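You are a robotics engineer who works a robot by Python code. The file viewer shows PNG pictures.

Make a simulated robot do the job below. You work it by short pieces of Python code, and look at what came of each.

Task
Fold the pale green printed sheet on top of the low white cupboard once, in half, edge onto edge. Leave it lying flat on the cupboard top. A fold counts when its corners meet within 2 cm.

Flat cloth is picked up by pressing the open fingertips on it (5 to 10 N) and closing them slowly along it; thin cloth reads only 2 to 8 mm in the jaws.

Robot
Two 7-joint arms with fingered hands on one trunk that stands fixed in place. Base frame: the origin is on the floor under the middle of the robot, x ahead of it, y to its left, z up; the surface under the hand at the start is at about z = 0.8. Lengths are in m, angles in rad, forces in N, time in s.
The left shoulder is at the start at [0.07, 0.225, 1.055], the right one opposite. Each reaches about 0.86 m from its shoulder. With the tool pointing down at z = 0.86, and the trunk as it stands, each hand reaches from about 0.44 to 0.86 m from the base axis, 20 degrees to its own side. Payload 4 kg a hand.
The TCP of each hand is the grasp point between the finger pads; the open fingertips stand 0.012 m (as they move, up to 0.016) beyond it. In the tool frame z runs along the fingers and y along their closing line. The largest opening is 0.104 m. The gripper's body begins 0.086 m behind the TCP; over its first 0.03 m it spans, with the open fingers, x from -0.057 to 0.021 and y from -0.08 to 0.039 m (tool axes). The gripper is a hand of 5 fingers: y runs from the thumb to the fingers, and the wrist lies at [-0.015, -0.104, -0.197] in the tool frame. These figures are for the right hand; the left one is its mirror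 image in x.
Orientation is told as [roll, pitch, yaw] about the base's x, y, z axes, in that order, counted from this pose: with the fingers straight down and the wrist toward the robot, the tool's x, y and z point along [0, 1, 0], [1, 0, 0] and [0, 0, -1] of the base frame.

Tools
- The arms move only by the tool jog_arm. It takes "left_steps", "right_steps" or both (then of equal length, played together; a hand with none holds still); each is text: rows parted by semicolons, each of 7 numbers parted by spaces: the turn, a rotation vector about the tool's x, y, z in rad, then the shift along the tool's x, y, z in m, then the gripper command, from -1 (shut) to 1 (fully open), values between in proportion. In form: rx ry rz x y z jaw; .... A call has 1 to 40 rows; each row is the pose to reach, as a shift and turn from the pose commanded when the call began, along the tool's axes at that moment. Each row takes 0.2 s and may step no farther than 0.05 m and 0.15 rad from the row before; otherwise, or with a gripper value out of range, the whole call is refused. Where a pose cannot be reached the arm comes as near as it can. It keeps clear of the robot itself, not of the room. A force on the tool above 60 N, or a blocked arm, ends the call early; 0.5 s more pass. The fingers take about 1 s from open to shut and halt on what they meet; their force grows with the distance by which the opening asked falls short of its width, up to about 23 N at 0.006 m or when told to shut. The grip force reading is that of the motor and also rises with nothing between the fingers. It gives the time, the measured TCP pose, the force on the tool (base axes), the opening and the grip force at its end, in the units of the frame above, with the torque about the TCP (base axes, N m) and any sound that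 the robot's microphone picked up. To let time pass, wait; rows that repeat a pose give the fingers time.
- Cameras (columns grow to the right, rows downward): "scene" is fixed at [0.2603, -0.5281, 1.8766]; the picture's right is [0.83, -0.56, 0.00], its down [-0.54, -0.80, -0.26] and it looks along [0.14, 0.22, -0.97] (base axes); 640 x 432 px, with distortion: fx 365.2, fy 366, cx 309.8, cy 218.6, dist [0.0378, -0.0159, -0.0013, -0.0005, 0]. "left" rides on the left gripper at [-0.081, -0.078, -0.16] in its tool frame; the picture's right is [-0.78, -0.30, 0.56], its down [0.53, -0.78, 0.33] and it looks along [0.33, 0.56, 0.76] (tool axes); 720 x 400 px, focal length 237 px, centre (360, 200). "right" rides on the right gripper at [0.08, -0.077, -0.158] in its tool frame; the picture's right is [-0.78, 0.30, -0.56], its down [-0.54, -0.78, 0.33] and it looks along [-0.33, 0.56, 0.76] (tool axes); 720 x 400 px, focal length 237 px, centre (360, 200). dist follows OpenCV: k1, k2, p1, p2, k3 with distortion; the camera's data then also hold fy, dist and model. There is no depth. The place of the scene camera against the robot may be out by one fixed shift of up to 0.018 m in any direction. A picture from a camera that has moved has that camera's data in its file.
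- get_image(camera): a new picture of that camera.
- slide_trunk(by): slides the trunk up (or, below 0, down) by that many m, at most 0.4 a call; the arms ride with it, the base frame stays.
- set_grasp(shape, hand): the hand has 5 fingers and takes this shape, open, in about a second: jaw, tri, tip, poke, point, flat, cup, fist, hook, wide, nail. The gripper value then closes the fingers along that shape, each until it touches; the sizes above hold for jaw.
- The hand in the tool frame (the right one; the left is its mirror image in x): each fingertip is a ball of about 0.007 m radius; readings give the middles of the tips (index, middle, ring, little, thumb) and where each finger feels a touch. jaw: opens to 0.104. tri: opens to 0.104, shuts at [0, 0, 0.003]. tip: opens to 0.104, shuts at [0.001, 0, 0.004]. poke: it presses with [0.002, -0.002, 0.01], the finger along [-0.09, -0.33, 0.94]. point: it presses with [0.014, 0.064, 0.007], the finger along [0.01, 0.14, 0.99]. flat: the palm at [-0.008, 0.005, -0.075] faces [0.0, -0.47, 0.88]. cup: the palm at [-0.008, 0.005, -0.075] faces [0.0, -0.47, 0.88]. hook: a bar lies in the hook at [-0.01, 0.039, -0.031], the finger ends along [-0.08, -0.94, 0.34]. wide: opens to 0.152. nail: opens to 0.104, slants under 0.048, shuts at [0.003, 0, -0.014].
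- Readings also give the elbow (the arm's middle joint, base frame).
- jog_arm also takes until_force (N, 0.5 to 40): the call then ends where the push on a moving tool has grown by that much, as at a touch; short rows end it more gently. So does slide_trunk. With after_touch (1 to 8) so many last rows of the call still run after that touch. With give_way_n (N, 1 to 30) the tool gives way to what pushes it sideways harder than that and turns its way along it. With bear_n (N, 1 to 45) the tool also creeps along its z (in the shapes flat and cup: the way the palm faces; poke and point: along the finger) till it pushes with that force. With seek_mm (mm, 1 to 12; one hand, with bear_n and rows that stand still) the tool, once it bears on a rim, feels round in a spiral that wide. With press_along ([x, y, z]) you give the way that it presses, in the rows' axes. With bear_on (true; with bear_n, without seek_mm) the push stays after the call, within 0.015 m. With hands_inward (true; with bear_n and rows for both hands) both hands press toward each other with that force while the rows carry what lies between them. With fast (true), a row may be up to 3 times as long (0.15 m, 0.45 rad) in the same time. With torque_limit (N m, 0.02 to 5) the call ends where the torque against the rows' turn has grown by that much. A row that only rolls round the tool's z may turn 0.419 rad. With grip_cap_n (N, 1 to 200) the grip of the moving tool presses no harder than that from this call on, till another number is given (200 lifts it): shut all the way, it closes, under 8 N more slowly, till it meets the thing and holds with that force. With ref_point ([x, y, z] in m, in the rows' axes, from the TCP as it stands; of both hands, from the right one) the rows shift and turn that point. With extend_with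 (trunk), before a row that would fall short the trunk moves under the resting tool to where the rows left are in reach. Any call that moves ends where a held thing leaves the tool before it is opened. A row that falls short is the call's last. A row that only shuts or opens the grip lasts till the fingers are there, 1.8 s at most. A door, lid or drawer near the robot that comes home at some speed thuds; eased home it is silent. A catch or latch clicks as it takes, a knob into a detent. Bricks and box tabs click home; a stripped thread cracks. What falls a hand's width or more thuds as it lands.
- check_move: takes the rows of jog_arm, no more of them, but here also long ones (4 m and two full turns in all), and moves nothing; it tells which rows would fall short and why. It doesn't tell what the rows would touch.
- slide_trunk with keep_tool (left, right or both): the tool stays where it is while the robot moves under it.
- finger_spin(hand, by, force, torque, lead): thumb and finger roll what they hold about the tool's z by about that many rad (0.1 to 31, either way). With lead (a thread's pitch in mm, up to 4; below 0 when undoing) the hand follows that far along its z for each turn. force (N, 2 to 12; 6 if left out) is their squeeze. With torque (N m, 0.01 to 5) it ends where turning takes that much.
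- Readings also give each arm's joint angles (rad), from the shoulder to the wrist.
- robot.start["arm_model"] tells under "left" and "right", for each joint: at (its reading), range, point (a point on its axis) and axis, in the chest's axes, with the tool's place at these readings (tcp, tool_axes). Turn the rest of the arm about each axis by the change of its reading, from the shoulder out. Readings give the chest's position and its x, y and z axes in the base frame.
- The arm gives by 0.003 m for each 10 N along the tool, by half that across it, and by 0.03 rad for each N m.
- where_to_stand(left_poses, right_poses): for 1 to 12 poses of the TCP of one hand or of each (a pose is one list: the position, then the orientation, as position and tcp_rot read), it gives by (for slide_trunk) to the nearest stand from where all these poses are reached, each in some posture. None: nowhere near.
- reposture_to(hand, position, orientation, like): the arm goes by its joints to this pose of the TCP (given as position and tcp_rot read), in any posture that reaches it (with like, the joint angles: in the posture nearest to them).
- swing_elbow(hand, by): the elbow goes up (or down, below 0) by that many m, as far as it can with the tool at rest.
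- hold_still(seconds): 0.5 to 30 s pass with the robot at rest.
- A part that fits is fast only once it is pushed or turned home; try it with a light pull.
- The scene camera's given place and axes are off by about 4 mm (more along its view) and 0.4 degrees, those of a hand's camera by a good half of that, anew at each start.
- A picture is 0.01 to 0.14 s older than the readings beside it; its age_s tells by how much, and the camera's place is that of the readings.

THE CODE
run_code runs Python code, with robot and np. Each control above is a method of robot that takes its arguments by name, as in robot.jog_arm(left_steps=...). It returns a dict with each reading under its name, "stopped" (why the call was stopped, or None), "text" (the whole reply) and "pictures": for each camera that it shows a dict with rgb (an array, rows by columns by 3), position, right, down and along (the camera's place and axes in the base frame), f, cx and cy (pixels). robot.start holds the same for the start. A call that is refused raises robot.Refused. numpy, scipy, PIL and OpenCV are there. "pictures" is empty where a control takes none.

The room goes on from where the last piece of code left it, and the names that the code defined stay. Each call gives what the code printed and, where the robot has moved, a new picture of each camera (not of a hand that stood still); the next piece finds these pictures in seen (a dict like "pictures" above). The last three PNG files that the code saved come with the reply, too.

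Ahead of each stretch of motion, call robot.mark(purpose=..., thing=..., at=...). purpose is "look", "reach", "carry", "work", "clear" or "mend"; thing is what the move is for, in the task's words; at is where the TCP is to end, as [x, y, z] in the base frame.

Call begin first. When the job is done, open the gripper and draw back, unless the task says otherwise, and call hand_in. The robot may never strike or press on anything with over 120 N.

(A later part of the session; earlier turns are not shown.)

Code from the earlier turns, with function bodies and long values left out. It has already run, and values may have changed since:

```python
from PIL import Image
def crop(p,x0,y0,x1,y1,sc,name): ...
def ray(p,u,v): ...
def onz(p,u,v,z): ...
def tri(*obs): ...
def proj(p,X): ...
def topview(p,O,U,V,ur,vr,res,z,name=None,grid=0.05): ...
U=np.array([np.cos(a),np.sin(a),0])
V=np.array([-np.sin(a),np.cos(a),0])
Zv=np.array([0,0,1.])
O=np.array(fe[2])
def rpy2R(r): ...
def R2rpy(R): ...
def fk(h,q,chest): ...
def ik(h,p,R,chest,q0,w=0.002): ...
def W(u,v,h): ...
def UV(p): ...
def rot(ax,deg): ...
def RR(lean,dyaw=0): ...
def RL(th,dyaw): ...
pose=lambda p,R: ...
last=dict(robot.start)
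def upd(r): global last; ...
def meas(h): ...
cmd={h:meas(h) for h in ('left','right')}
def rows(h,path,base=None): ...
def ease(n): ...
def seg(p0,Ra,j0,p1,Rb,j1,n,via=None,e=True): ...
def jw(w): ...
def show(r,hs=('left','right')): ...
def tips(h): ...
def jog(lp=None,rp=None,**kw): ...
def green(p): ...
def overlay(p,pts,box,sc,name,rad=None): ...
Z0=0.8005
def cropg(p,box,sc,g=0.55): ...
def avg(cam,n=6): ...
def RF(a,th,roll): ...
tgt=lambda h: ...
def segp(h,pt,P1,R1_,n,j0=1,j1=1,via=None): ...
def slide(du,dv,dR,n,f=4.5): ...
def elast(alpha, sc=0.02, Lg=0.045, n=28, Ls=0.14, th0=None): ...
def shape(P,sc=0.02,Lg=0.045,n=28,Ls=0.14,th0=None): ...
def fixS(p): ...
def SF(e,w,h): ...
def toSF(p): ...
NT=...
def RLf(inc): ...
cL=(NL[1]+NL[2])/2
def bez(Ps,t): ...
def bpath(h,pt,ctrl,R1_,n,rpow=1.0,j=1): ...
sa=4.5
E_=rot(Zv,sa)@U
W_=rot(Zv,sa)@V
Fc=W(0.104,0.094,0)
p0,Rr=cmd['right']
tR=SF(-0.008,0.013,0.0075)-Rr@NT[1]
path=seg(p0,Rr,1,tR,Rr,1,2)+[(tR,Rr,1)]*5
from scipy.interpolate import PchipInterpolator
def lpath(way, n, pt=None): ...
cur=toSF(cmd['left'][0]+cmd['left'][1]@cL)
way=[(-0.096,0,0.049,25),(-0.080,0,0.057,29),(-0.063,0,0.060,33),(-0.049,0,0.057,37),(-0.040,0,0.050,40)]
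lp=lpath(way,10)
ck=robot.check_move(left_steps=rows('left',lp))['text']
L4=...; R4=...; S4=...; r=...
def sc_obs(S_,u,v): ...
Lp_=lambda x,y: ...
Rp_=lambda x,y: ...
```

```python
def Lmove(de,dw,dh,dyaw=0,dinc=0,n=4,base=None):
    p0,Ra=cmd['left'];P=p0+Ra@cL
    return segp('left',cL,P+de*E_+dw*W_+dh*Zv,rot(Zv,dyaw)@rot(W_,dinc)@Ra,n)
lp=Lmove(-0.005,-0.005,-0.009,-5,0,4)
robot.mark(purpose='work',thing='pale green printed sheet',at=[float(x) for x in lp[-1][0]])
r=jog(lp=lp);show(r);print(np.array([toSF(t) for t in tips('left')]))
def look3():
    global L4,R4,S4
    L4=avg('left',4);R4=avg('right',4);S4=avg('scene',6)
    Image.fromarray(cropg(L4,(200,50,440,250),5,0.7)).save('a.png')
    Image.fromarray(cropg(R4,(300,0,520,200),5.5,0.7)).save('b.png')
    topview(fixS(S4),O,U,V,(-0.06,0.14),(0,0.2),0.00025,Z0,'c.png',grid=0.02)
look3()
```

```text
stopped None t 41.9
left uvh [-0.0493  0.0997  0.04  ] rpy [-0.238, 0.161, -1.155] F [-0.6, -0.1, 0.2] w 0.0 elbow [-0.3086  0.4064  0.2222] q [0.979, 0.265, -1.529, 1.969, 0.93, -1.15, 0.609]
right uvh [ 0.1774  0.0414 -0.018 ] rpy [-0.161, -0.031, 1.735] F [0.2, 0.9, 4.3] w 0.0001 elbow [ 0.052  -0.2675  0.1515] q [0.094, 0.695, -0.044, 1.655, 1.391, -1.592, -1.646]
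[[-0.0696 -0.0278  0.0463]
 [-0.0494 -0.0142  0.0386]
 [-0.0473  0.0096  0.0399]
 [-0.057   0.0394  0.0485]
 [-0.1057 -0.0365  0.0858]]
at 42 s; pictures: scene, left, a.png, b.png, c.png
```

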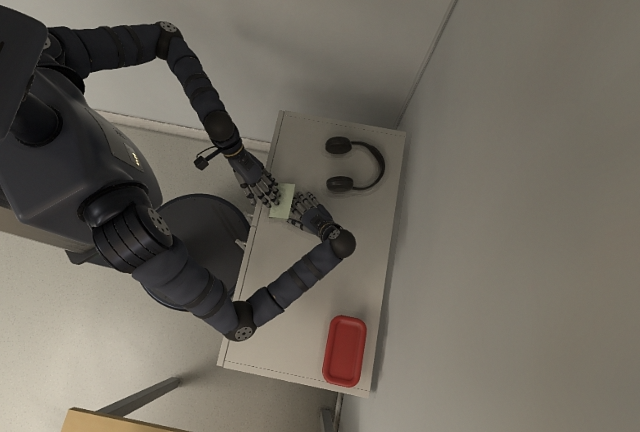

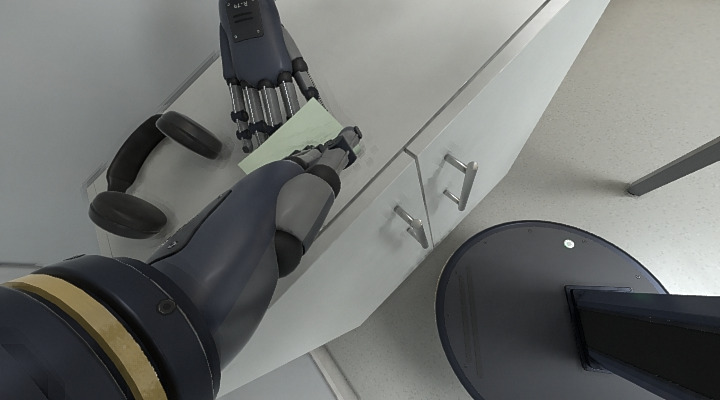

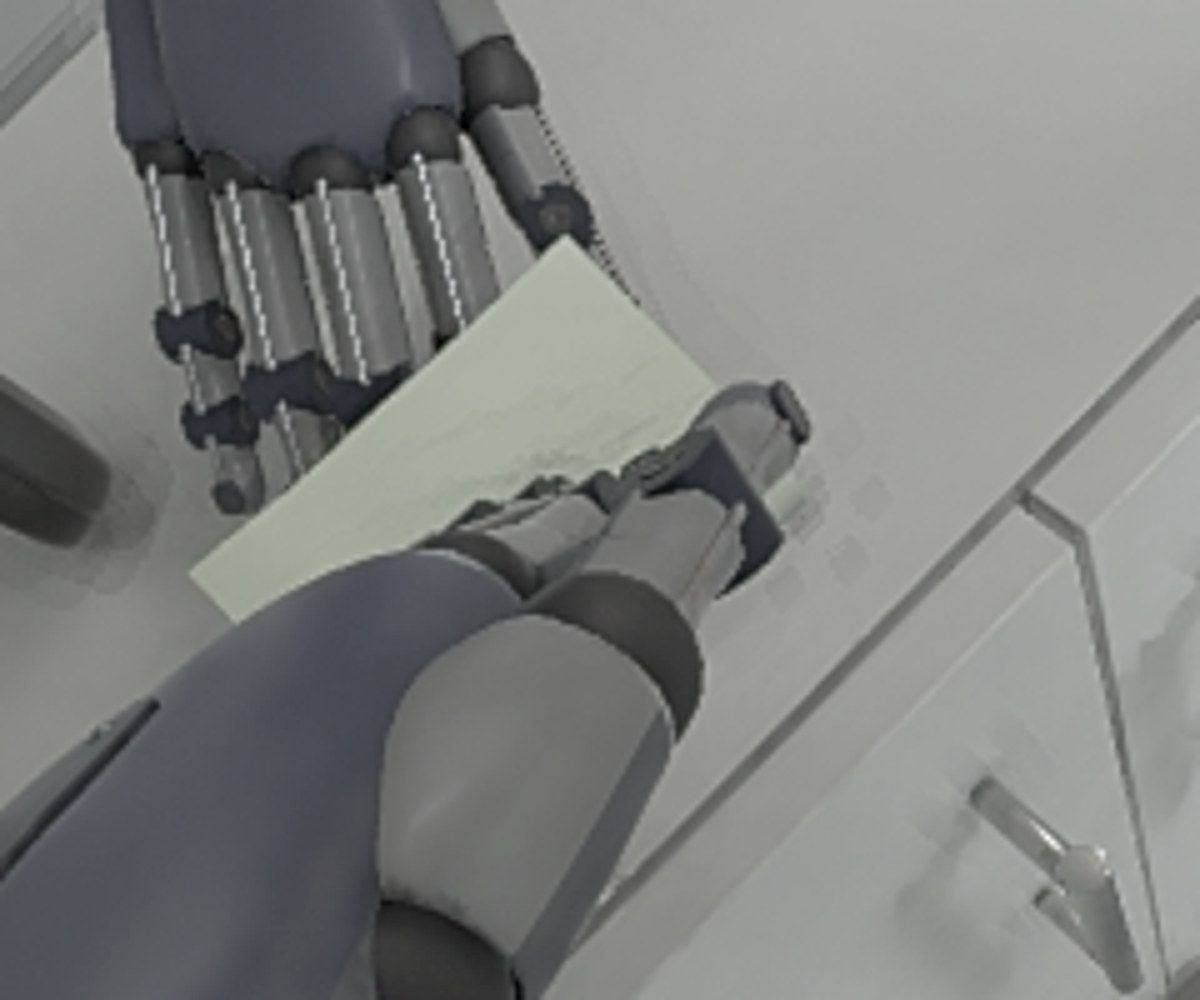

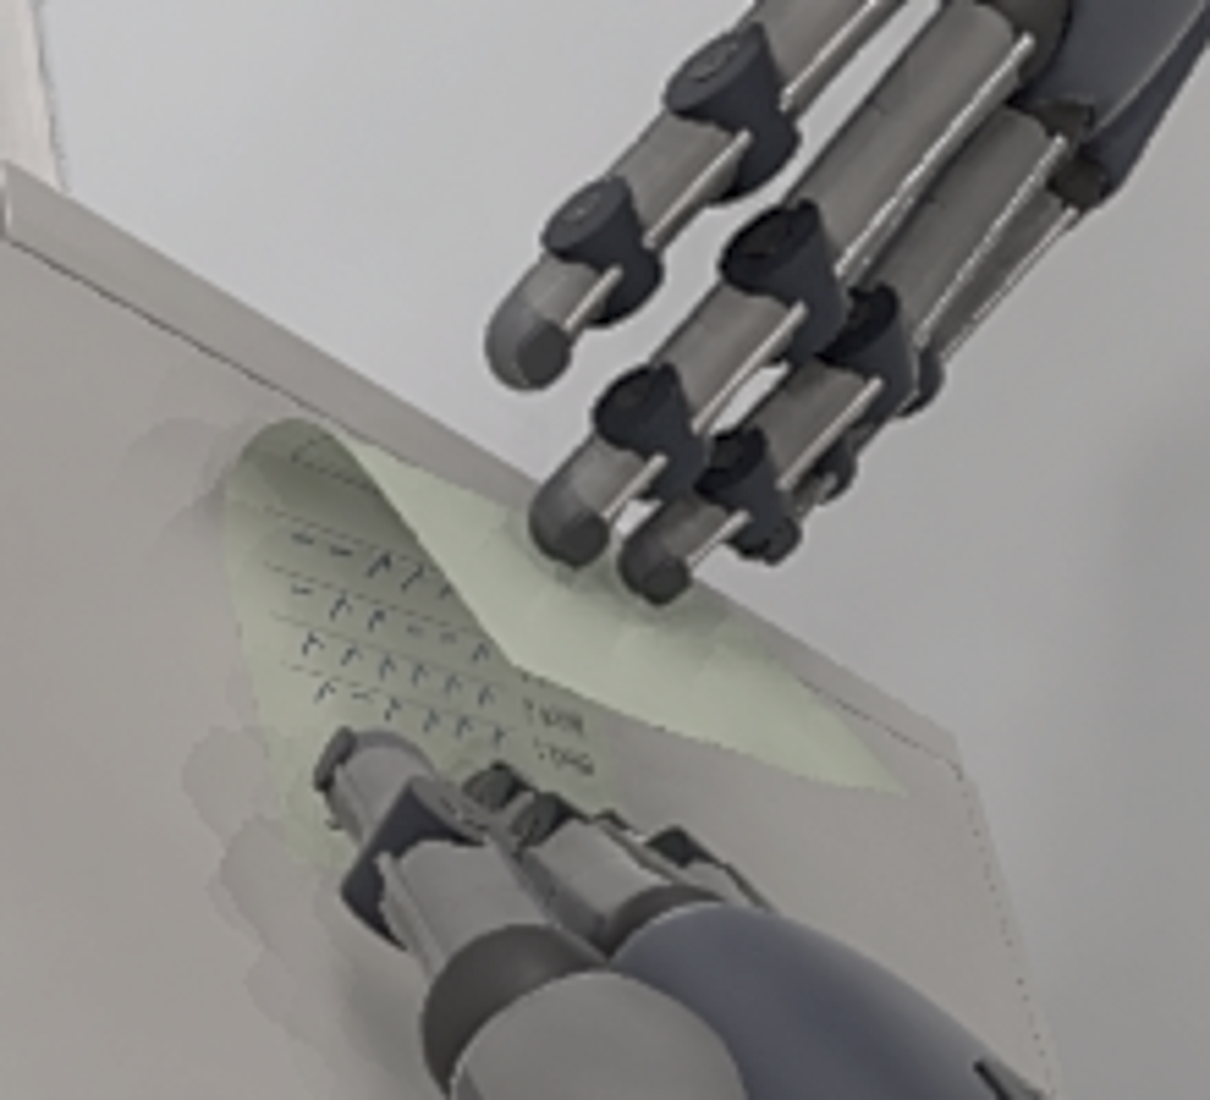

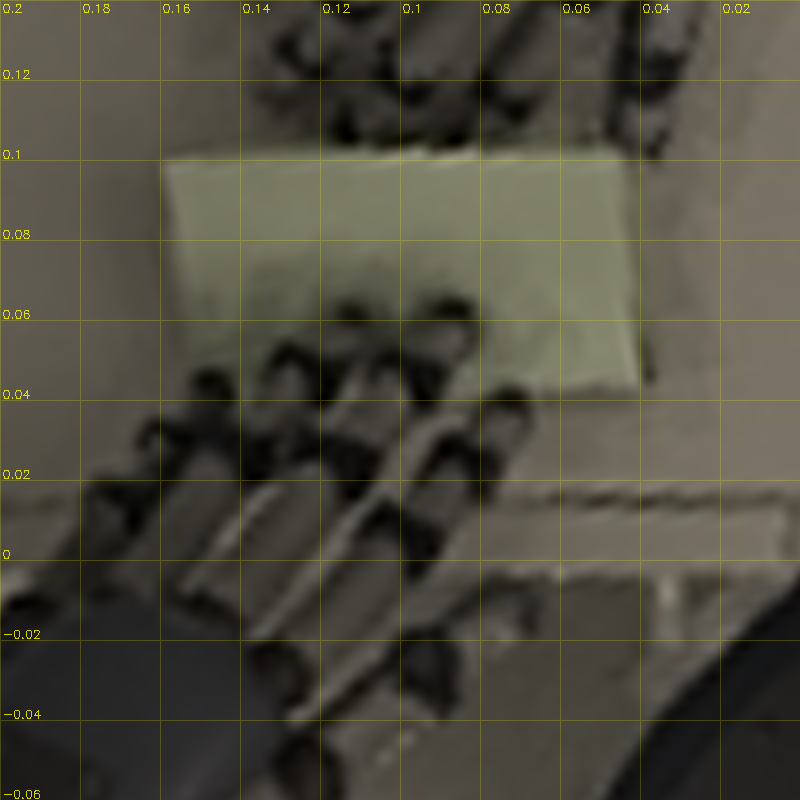

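```python
def corners(lst):
  for nm,a_,b_,c_ in lst:
    X,e=tri(Lp_(*a_),Rp_(*b_));print(nm,'LR',UV(X),e)
    X,e=tri(Lp_(*a_),sc_obs(S4,*c_));print(nm,'LS',UV(X),e)
corners([('top right',(567,234),(512,663),(0.1035,0.045)),('top left',(190,574),(907,797),(0.0995,0.159))])
print('low far right',UV(onz(R4,300+305/5.5-.5,865/5.5-.5,Z0-0.002)))
print('door corner L',UV(onz(*Lp_(1083,535),Z0-0.005)),'gap',UV(onz(*Lp_(1022,492),Z0-0.002)))
overlay(L4,tips('right'),(200,60,360,180),7,'a.png',0.007)
```

```text
top right LR [0.1061 0.0302 0.0481] [0.0009, 0.0009]
top right LS [0.1085 0.0317 0.0477] [0.0014, 0.0014]
top left LR [0.1038 0.1364 0.0543] [0.0029, 0.0029]
top left LS [0.1062 0.1384 0.056 ] [0.0005, 0.0005]
low far right [ 0.1079  0.0414 -0.002 ]
door corner L [-0.0059 -0.0004 -0.005 ] gap [ 0.0103  0.0009 -0.002 ]
at 42 s; pictures: a.png
```

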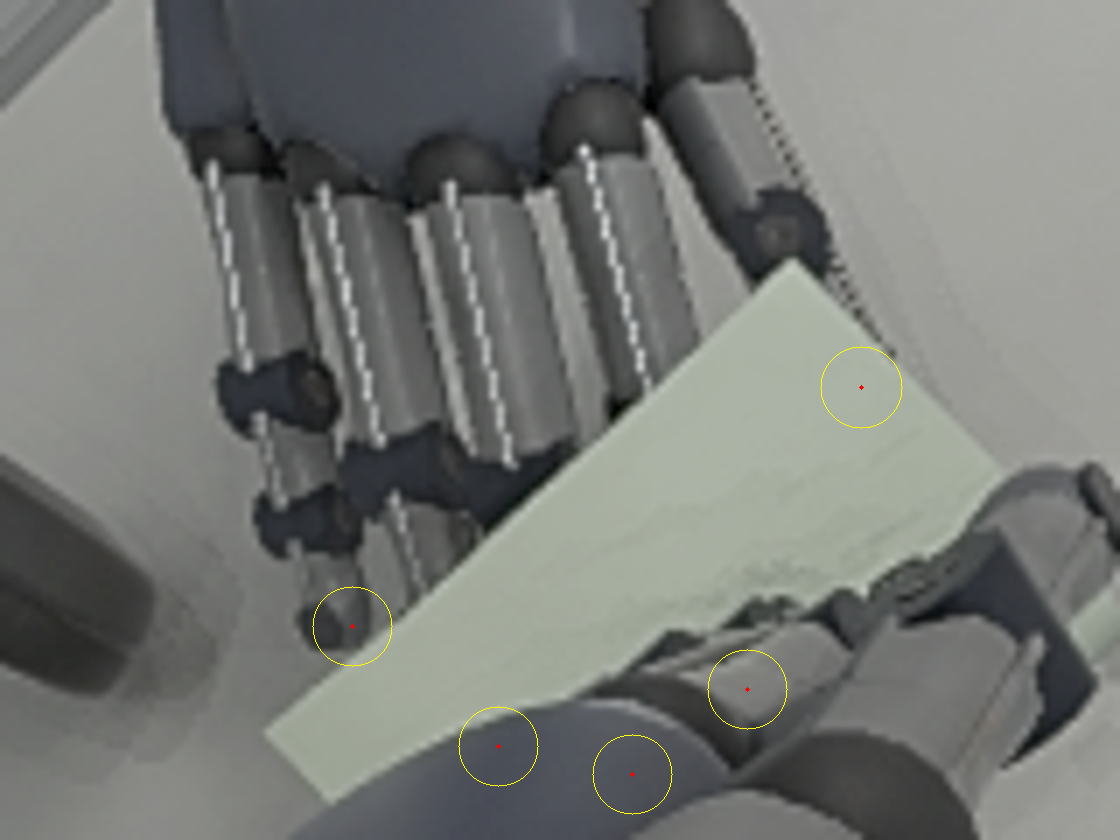

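```python
lp=Lmove(-0.002,0.0015,-0.008,1,0,3)
robot.mark(purpose='work',thing='pale green printed sheet',at=[float(x) for x in lp[-1][0]-0.008*Zv])
r=jog(lp=lp)
cmd['right']=meas('right');p0,Rr=cmd['right']
offs=[(0,0,0.003),(0.001,0,0.006),(0.007,-0.001,0.008),(0.016,-0.003,0.010),(0.025,-0.005,0.012),(0.032,-0.007,0.014),(0.035,-0.008,0.015)]
rp=[(p0+a*E_+b*W_+c*Zv,Rr,1) for a,b,c in offs]
lp=[(*cmd['left'],1)]*3+Lmove(-0.002,0,-0.008,0,0,4)
r=jog(lp=lp,rp=rp);show(r);print(np.array([toSF(t) for t in tips('left')]));print(np.array([toSF(t) for t in tips('right')]))
look3()
```

```text
stopped None t 44.7
left uvh [-0.0516  0.097   0.0255] rpy [-0.236, 0.16, -1.14] F [0.2, -0.4, -1.0] w 0.0 elbow [-0.3151  0.4052  0.2134] q [0.944, 0.276, -1.548, 1.962, 0.88, -1.131, 0.623]
right uvh [ 0.2136  0.0341 -0.0041] rpy [-0.156, -0.015, 1.734] F [0.6, -0.4, 0.1] w 0.0001 elbow [ 0.0724 -0.2556  0.1612] q [0.182, 0.728, -0.049, 1.56, 1.41, -1.641, -1.681]
[[-0.0714 -0.0291  0.0319]
 [-0.0515 -0.0151  0.0242]
 [-0.0497  0.0087  0.0255]
 [-0.0599  0.0383  0.0342]
 [-0.1075 -0.0383  0.0713]]
[[ 0.0208 -0.0189  0.0194]
 [ 0.028   0.006   0.0176]
 [ 0.0479  0.0166  0.0265]
 [ 0.0777  0.0174  0.0409]
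 [ 0.0314 -0.0693  0.0355]]
at 45 s; pictures: scene, right, left, a.png, b.png, c.png
```

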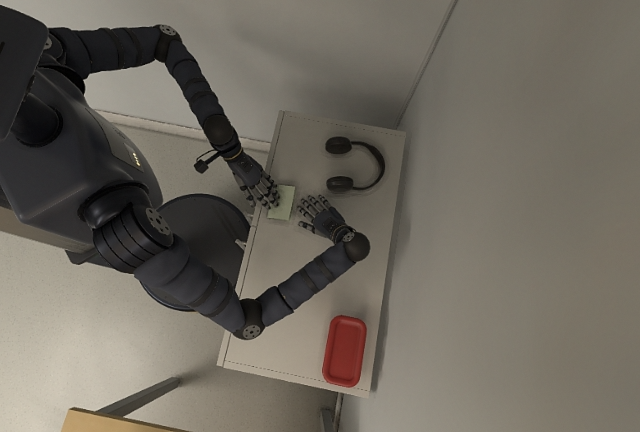

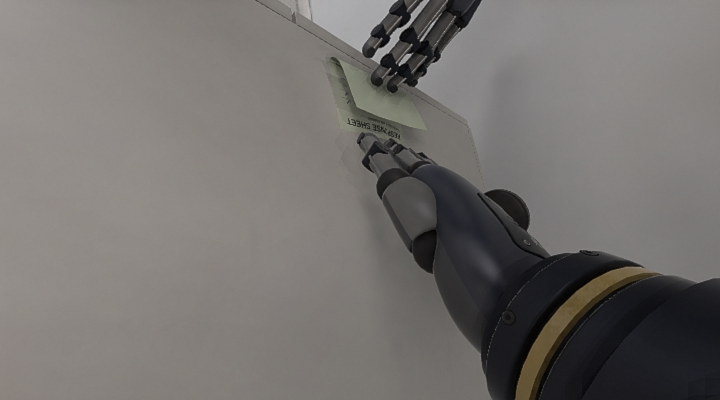

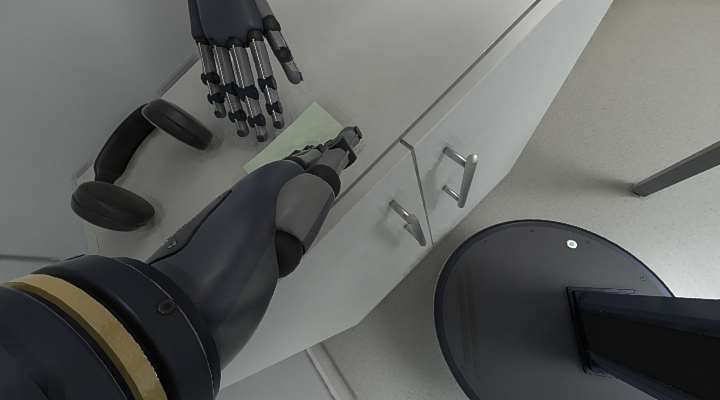

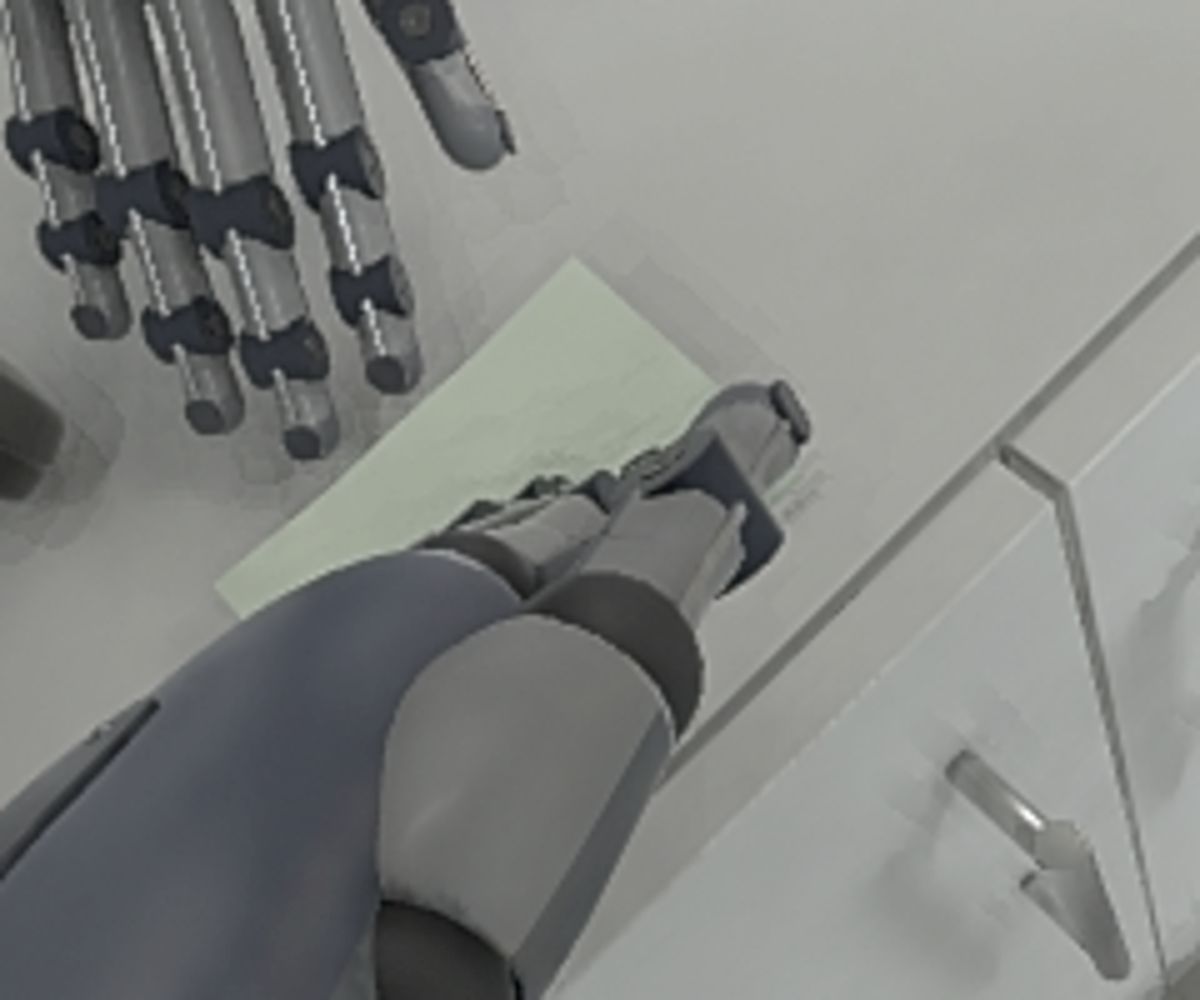

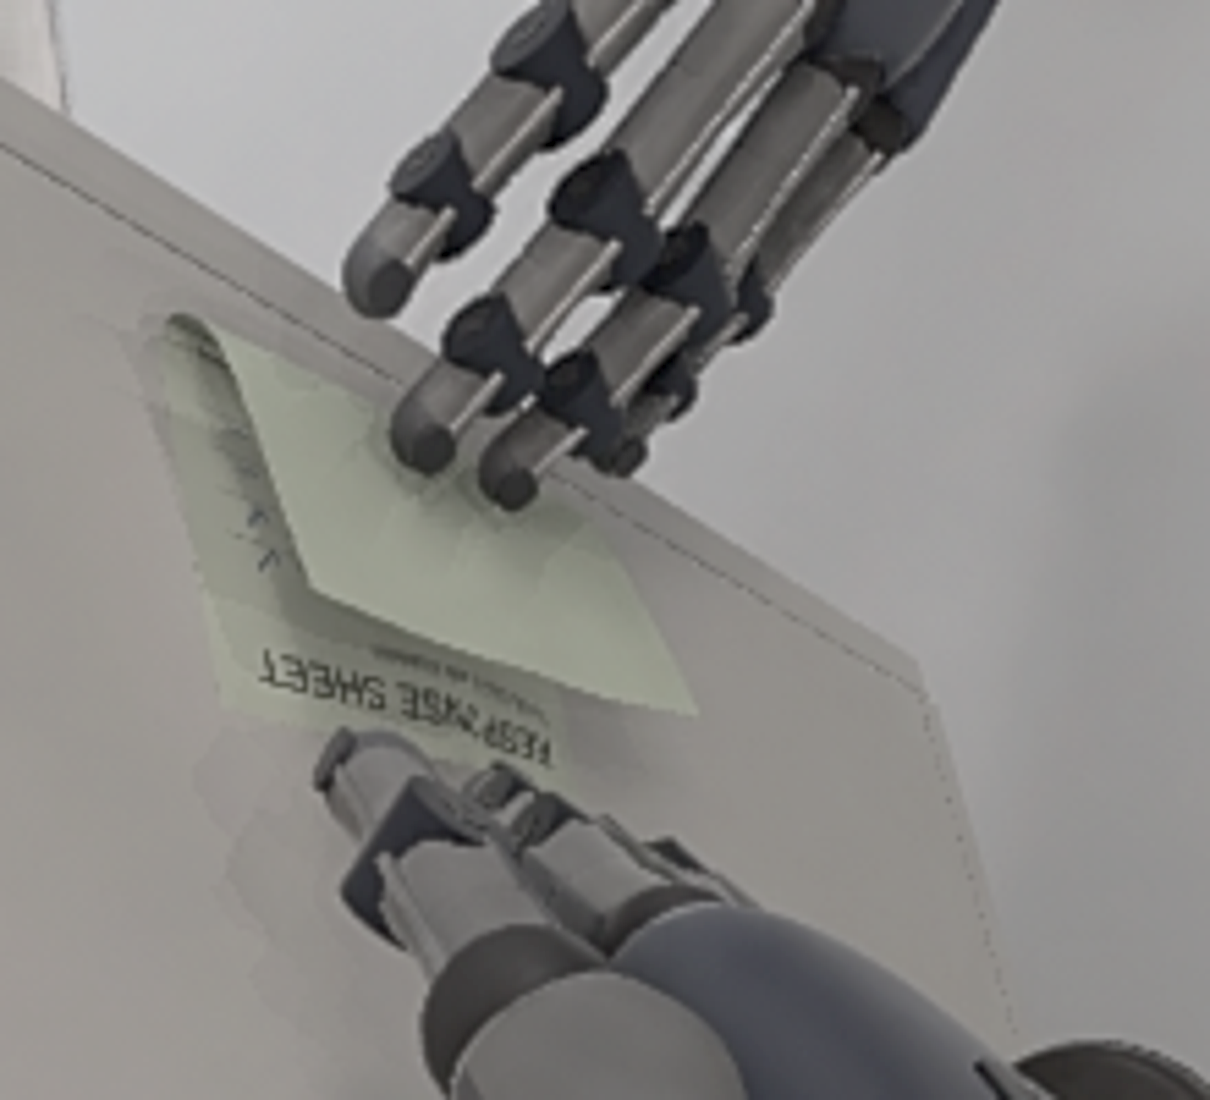

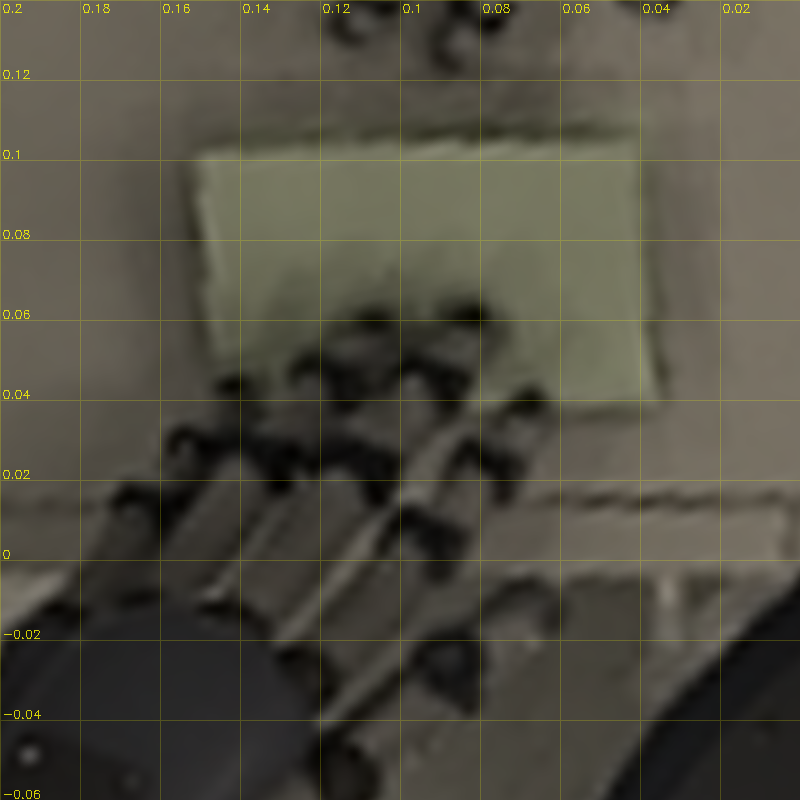

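```python
corners([('top right',(575,256),(312,588),(0.1052,0.0415)),('top left',(213,587),(700,716),(0.1015,0.1515))])
for hh in (0,-0.002,-0.004): print('low far right',UV(onz(*Rp_(222,712),Z0+hh)))
topview(R4,O,U,V,(0.0,0.14),(0.0,0.2),0.0002,Z0-0.002,'c.png',grid=0.02)
overlay(R4,tips('left'),(350,20,450,120),9,'b.png',0.007)
```

```text
top right LR [0.106  0.0331 0.0243] [0.0003, 0.0003]
top right LS [0.1075 0.0344 0.0238] [0.0013, 0.0013]
top left LR [0.1026 0.1385 0.0293] [0.0025, 0.0025]
top left LS [0.105  0.1406 0.03  ] [0.0003, 0.0003]
low far right [0.1131 0.0339 0.    ]
low far right [ 0.1116  0.0357 -0.002 ]
low far right [ 0.1101  0.0376 -0.004 ]
at 45 s; pictures: c.png, b.png
```

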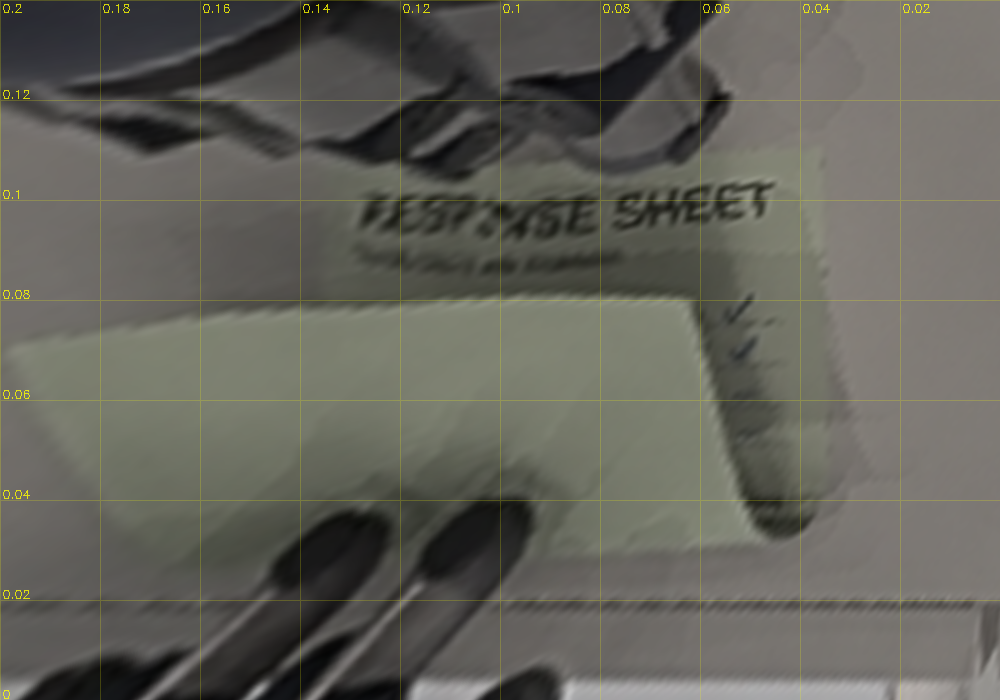

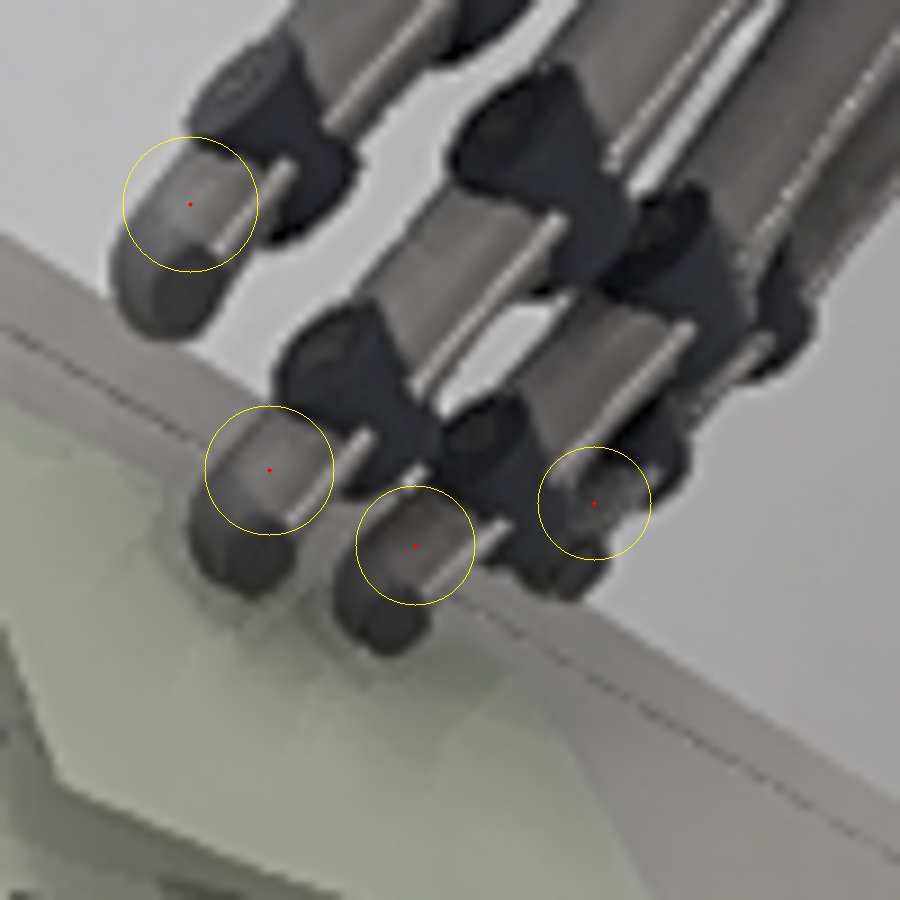

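```python
p0,Ra=cmd['left']
lp=[(p0+min(1,k/4)*(0.001*E_+0.001*W_)-0.003*k*Zv,Ra,1) for k in range(1,11)]
robot.mark(purpose='work',thing='pale green printed sheet',at=[float(x) for x in p0-0.018*Zv])
r=jog(lp=lp,until_force=3);show(r);print(r.get('left_touch'));print(np.array([toSF(t) for t in tips('left')]))
look3()
```

```text
stopped stopped in row 9 (left hand): the force on the tool changed by as much as was asked; the commanded pose now lies on the row's line, as far along as the tool got t 46.9
left uvh [-0.0501  0.098   0.006 ] rpy [-0.235, 0.155, -1.14] F [-0.1, -0.1, 0.6] w 0.0 elbow [-0.3218  0.4     0.2052] q [0.916, 0.279, -1.564, 1.922, 0.857, -1.089, 0.593]
right uvh [ 0.2135  0.0341 -0.0044] rpy [-0.157, -0.014, 1.733] F [0.0, 0.0, -0.2] w 0.0001 elbow [ 0.0724 -0.2556  0.1612] q [0.182, 0.728, -0.049, 1.562, 1.41, -1.639, -1.681]
None
[[-0.0698 -0.0282  0.0128]
 [-0.0497 -0.0153  0.0068]
 [-0.0476  0.0078  0.0069]
 [-0.0583  0.0392  0.0152]
 [-0.1061 -0.0374  0.0521]]
at 47 s; pictures: scene, left, a.png, b.png, c.png
```

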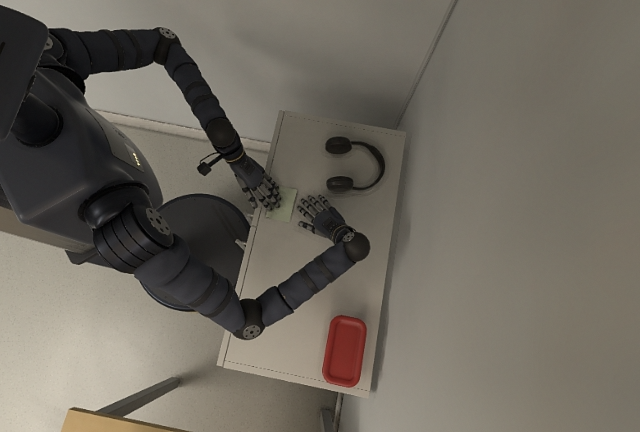

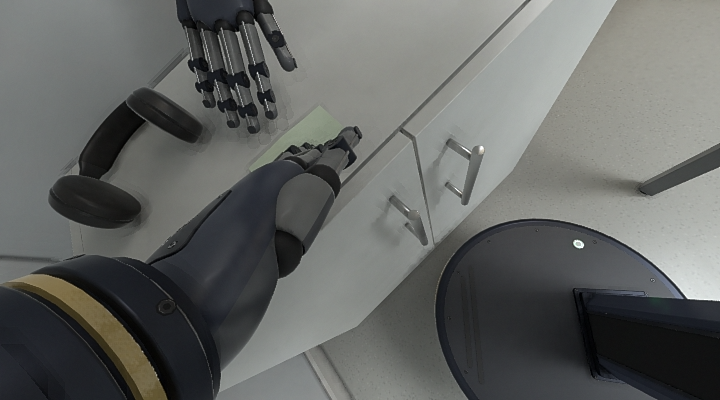

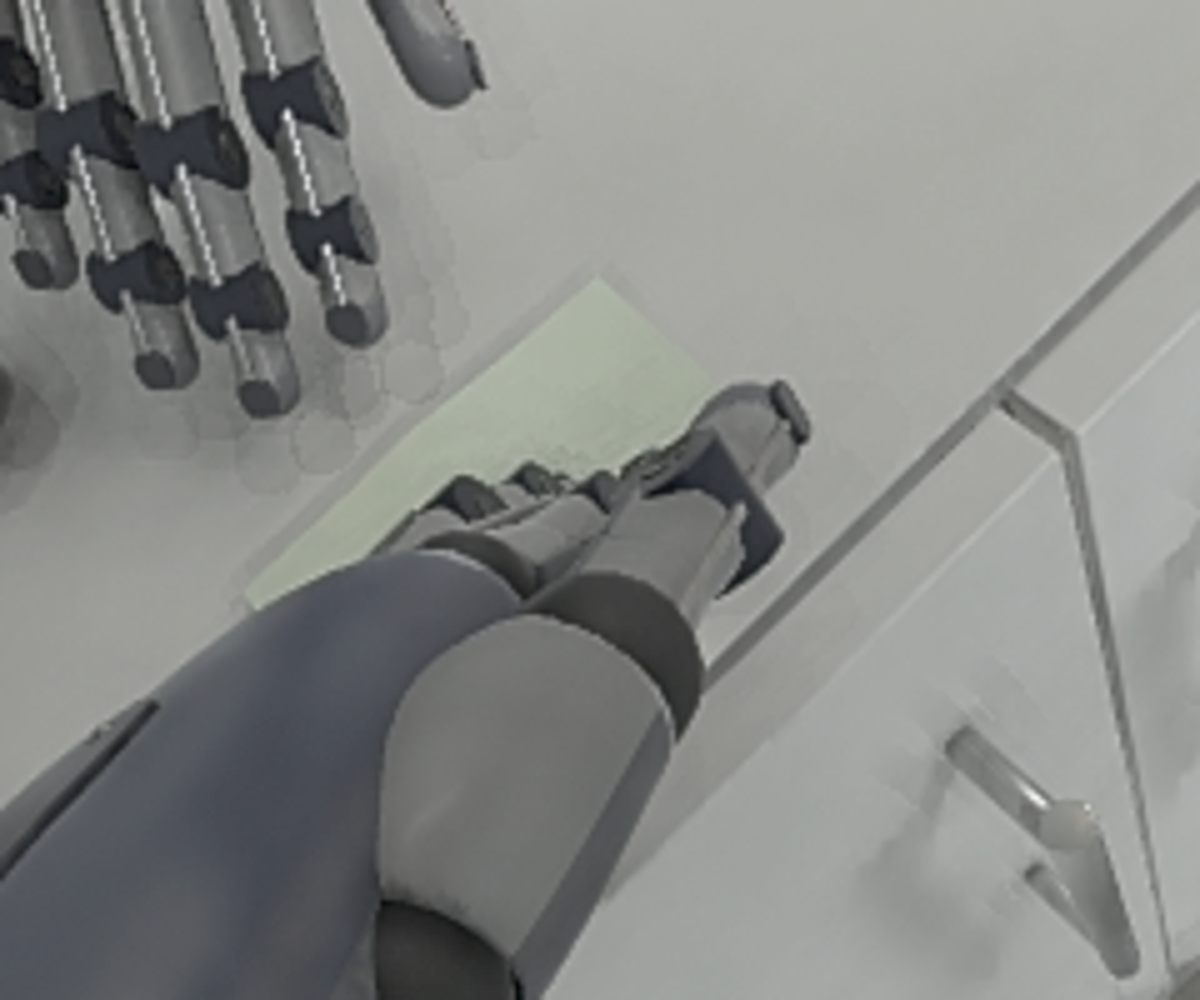

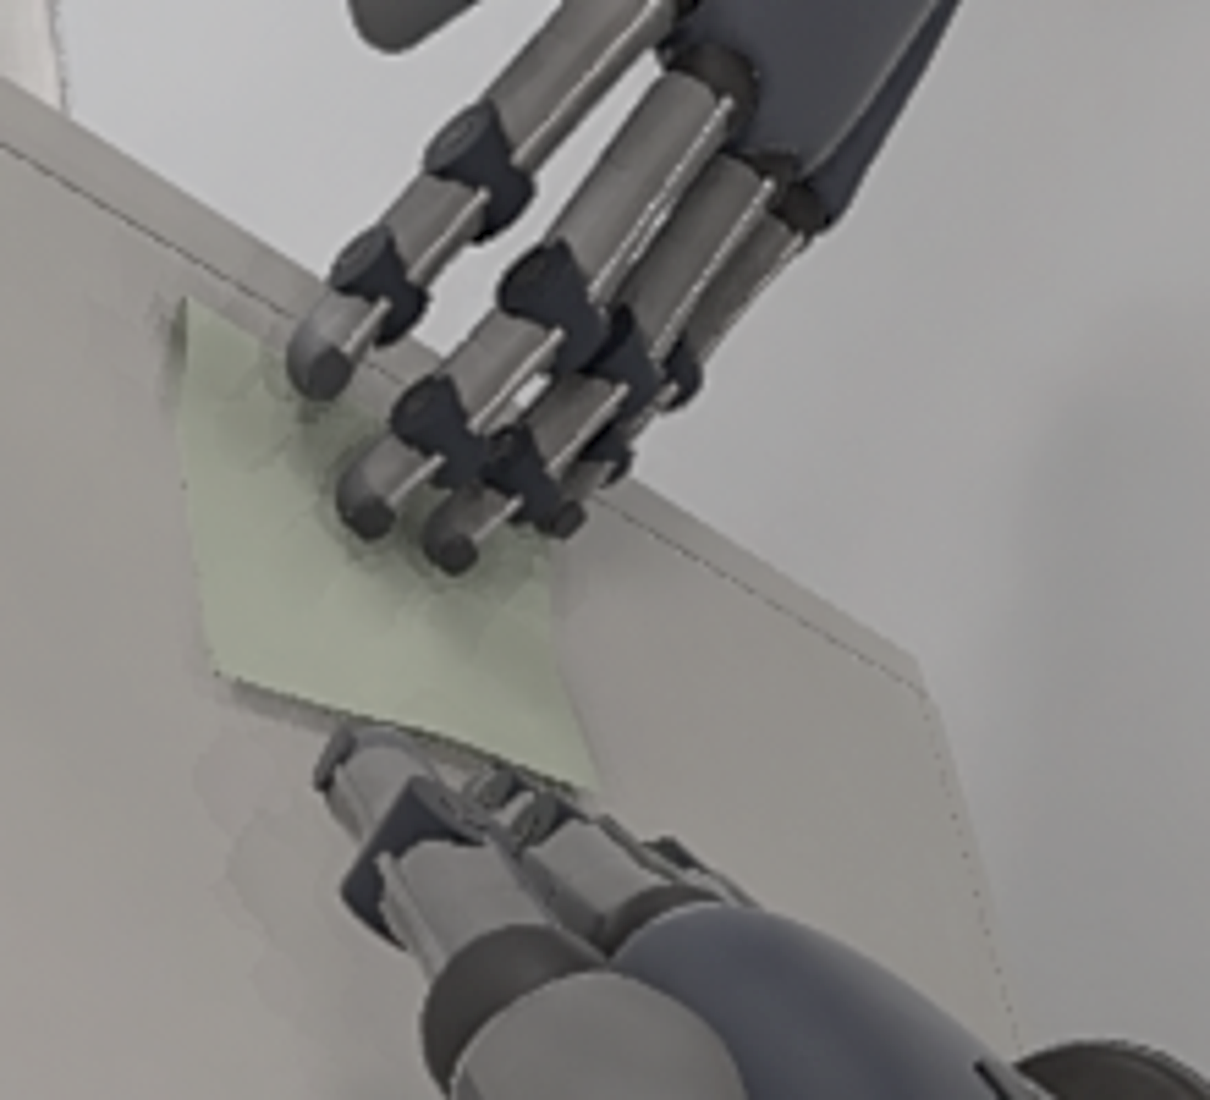

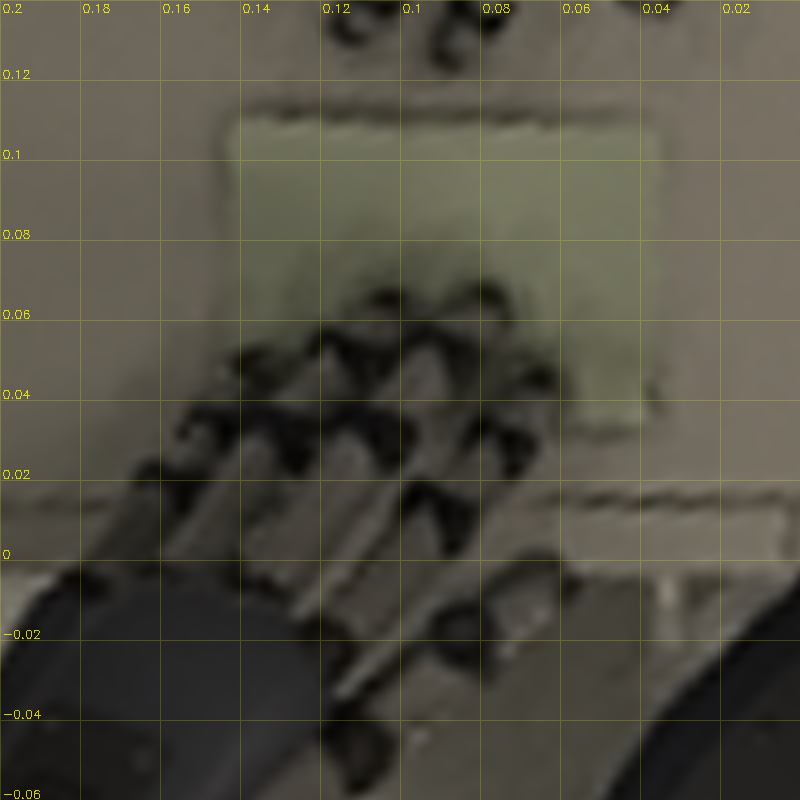

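```python
R5=avg('right',10);L5=avg('left',10)
Image.fromarray(cropg(R5,(320,40,430,160),10,0.8)).save('a.png')
g=green(R5); Image.fromarray(np.clip(g*1500+60,0,255).astype(np.uint8)).crop((320,40,430,160)).resize((1100,1200),Image.BICUBIC).save('b.png')
topview(R5,O,U,V,(0.0,0.14),(0.0,0.2),0.0002,Z0-0.003,'c.png',grid=0.02)
print(last['left_fingertips'])
```

```text
[[-0.0105, 0.0921, -0.0194], [0.01, 0.1058, -0.0202], [0.0315, 0.0982, -0.0243], [0.0539, 0.0745, -0.0344], [-0.0413, 0.0572, -0.0473]]
at 47 s; pictures: a.png, b.png, c.png
```

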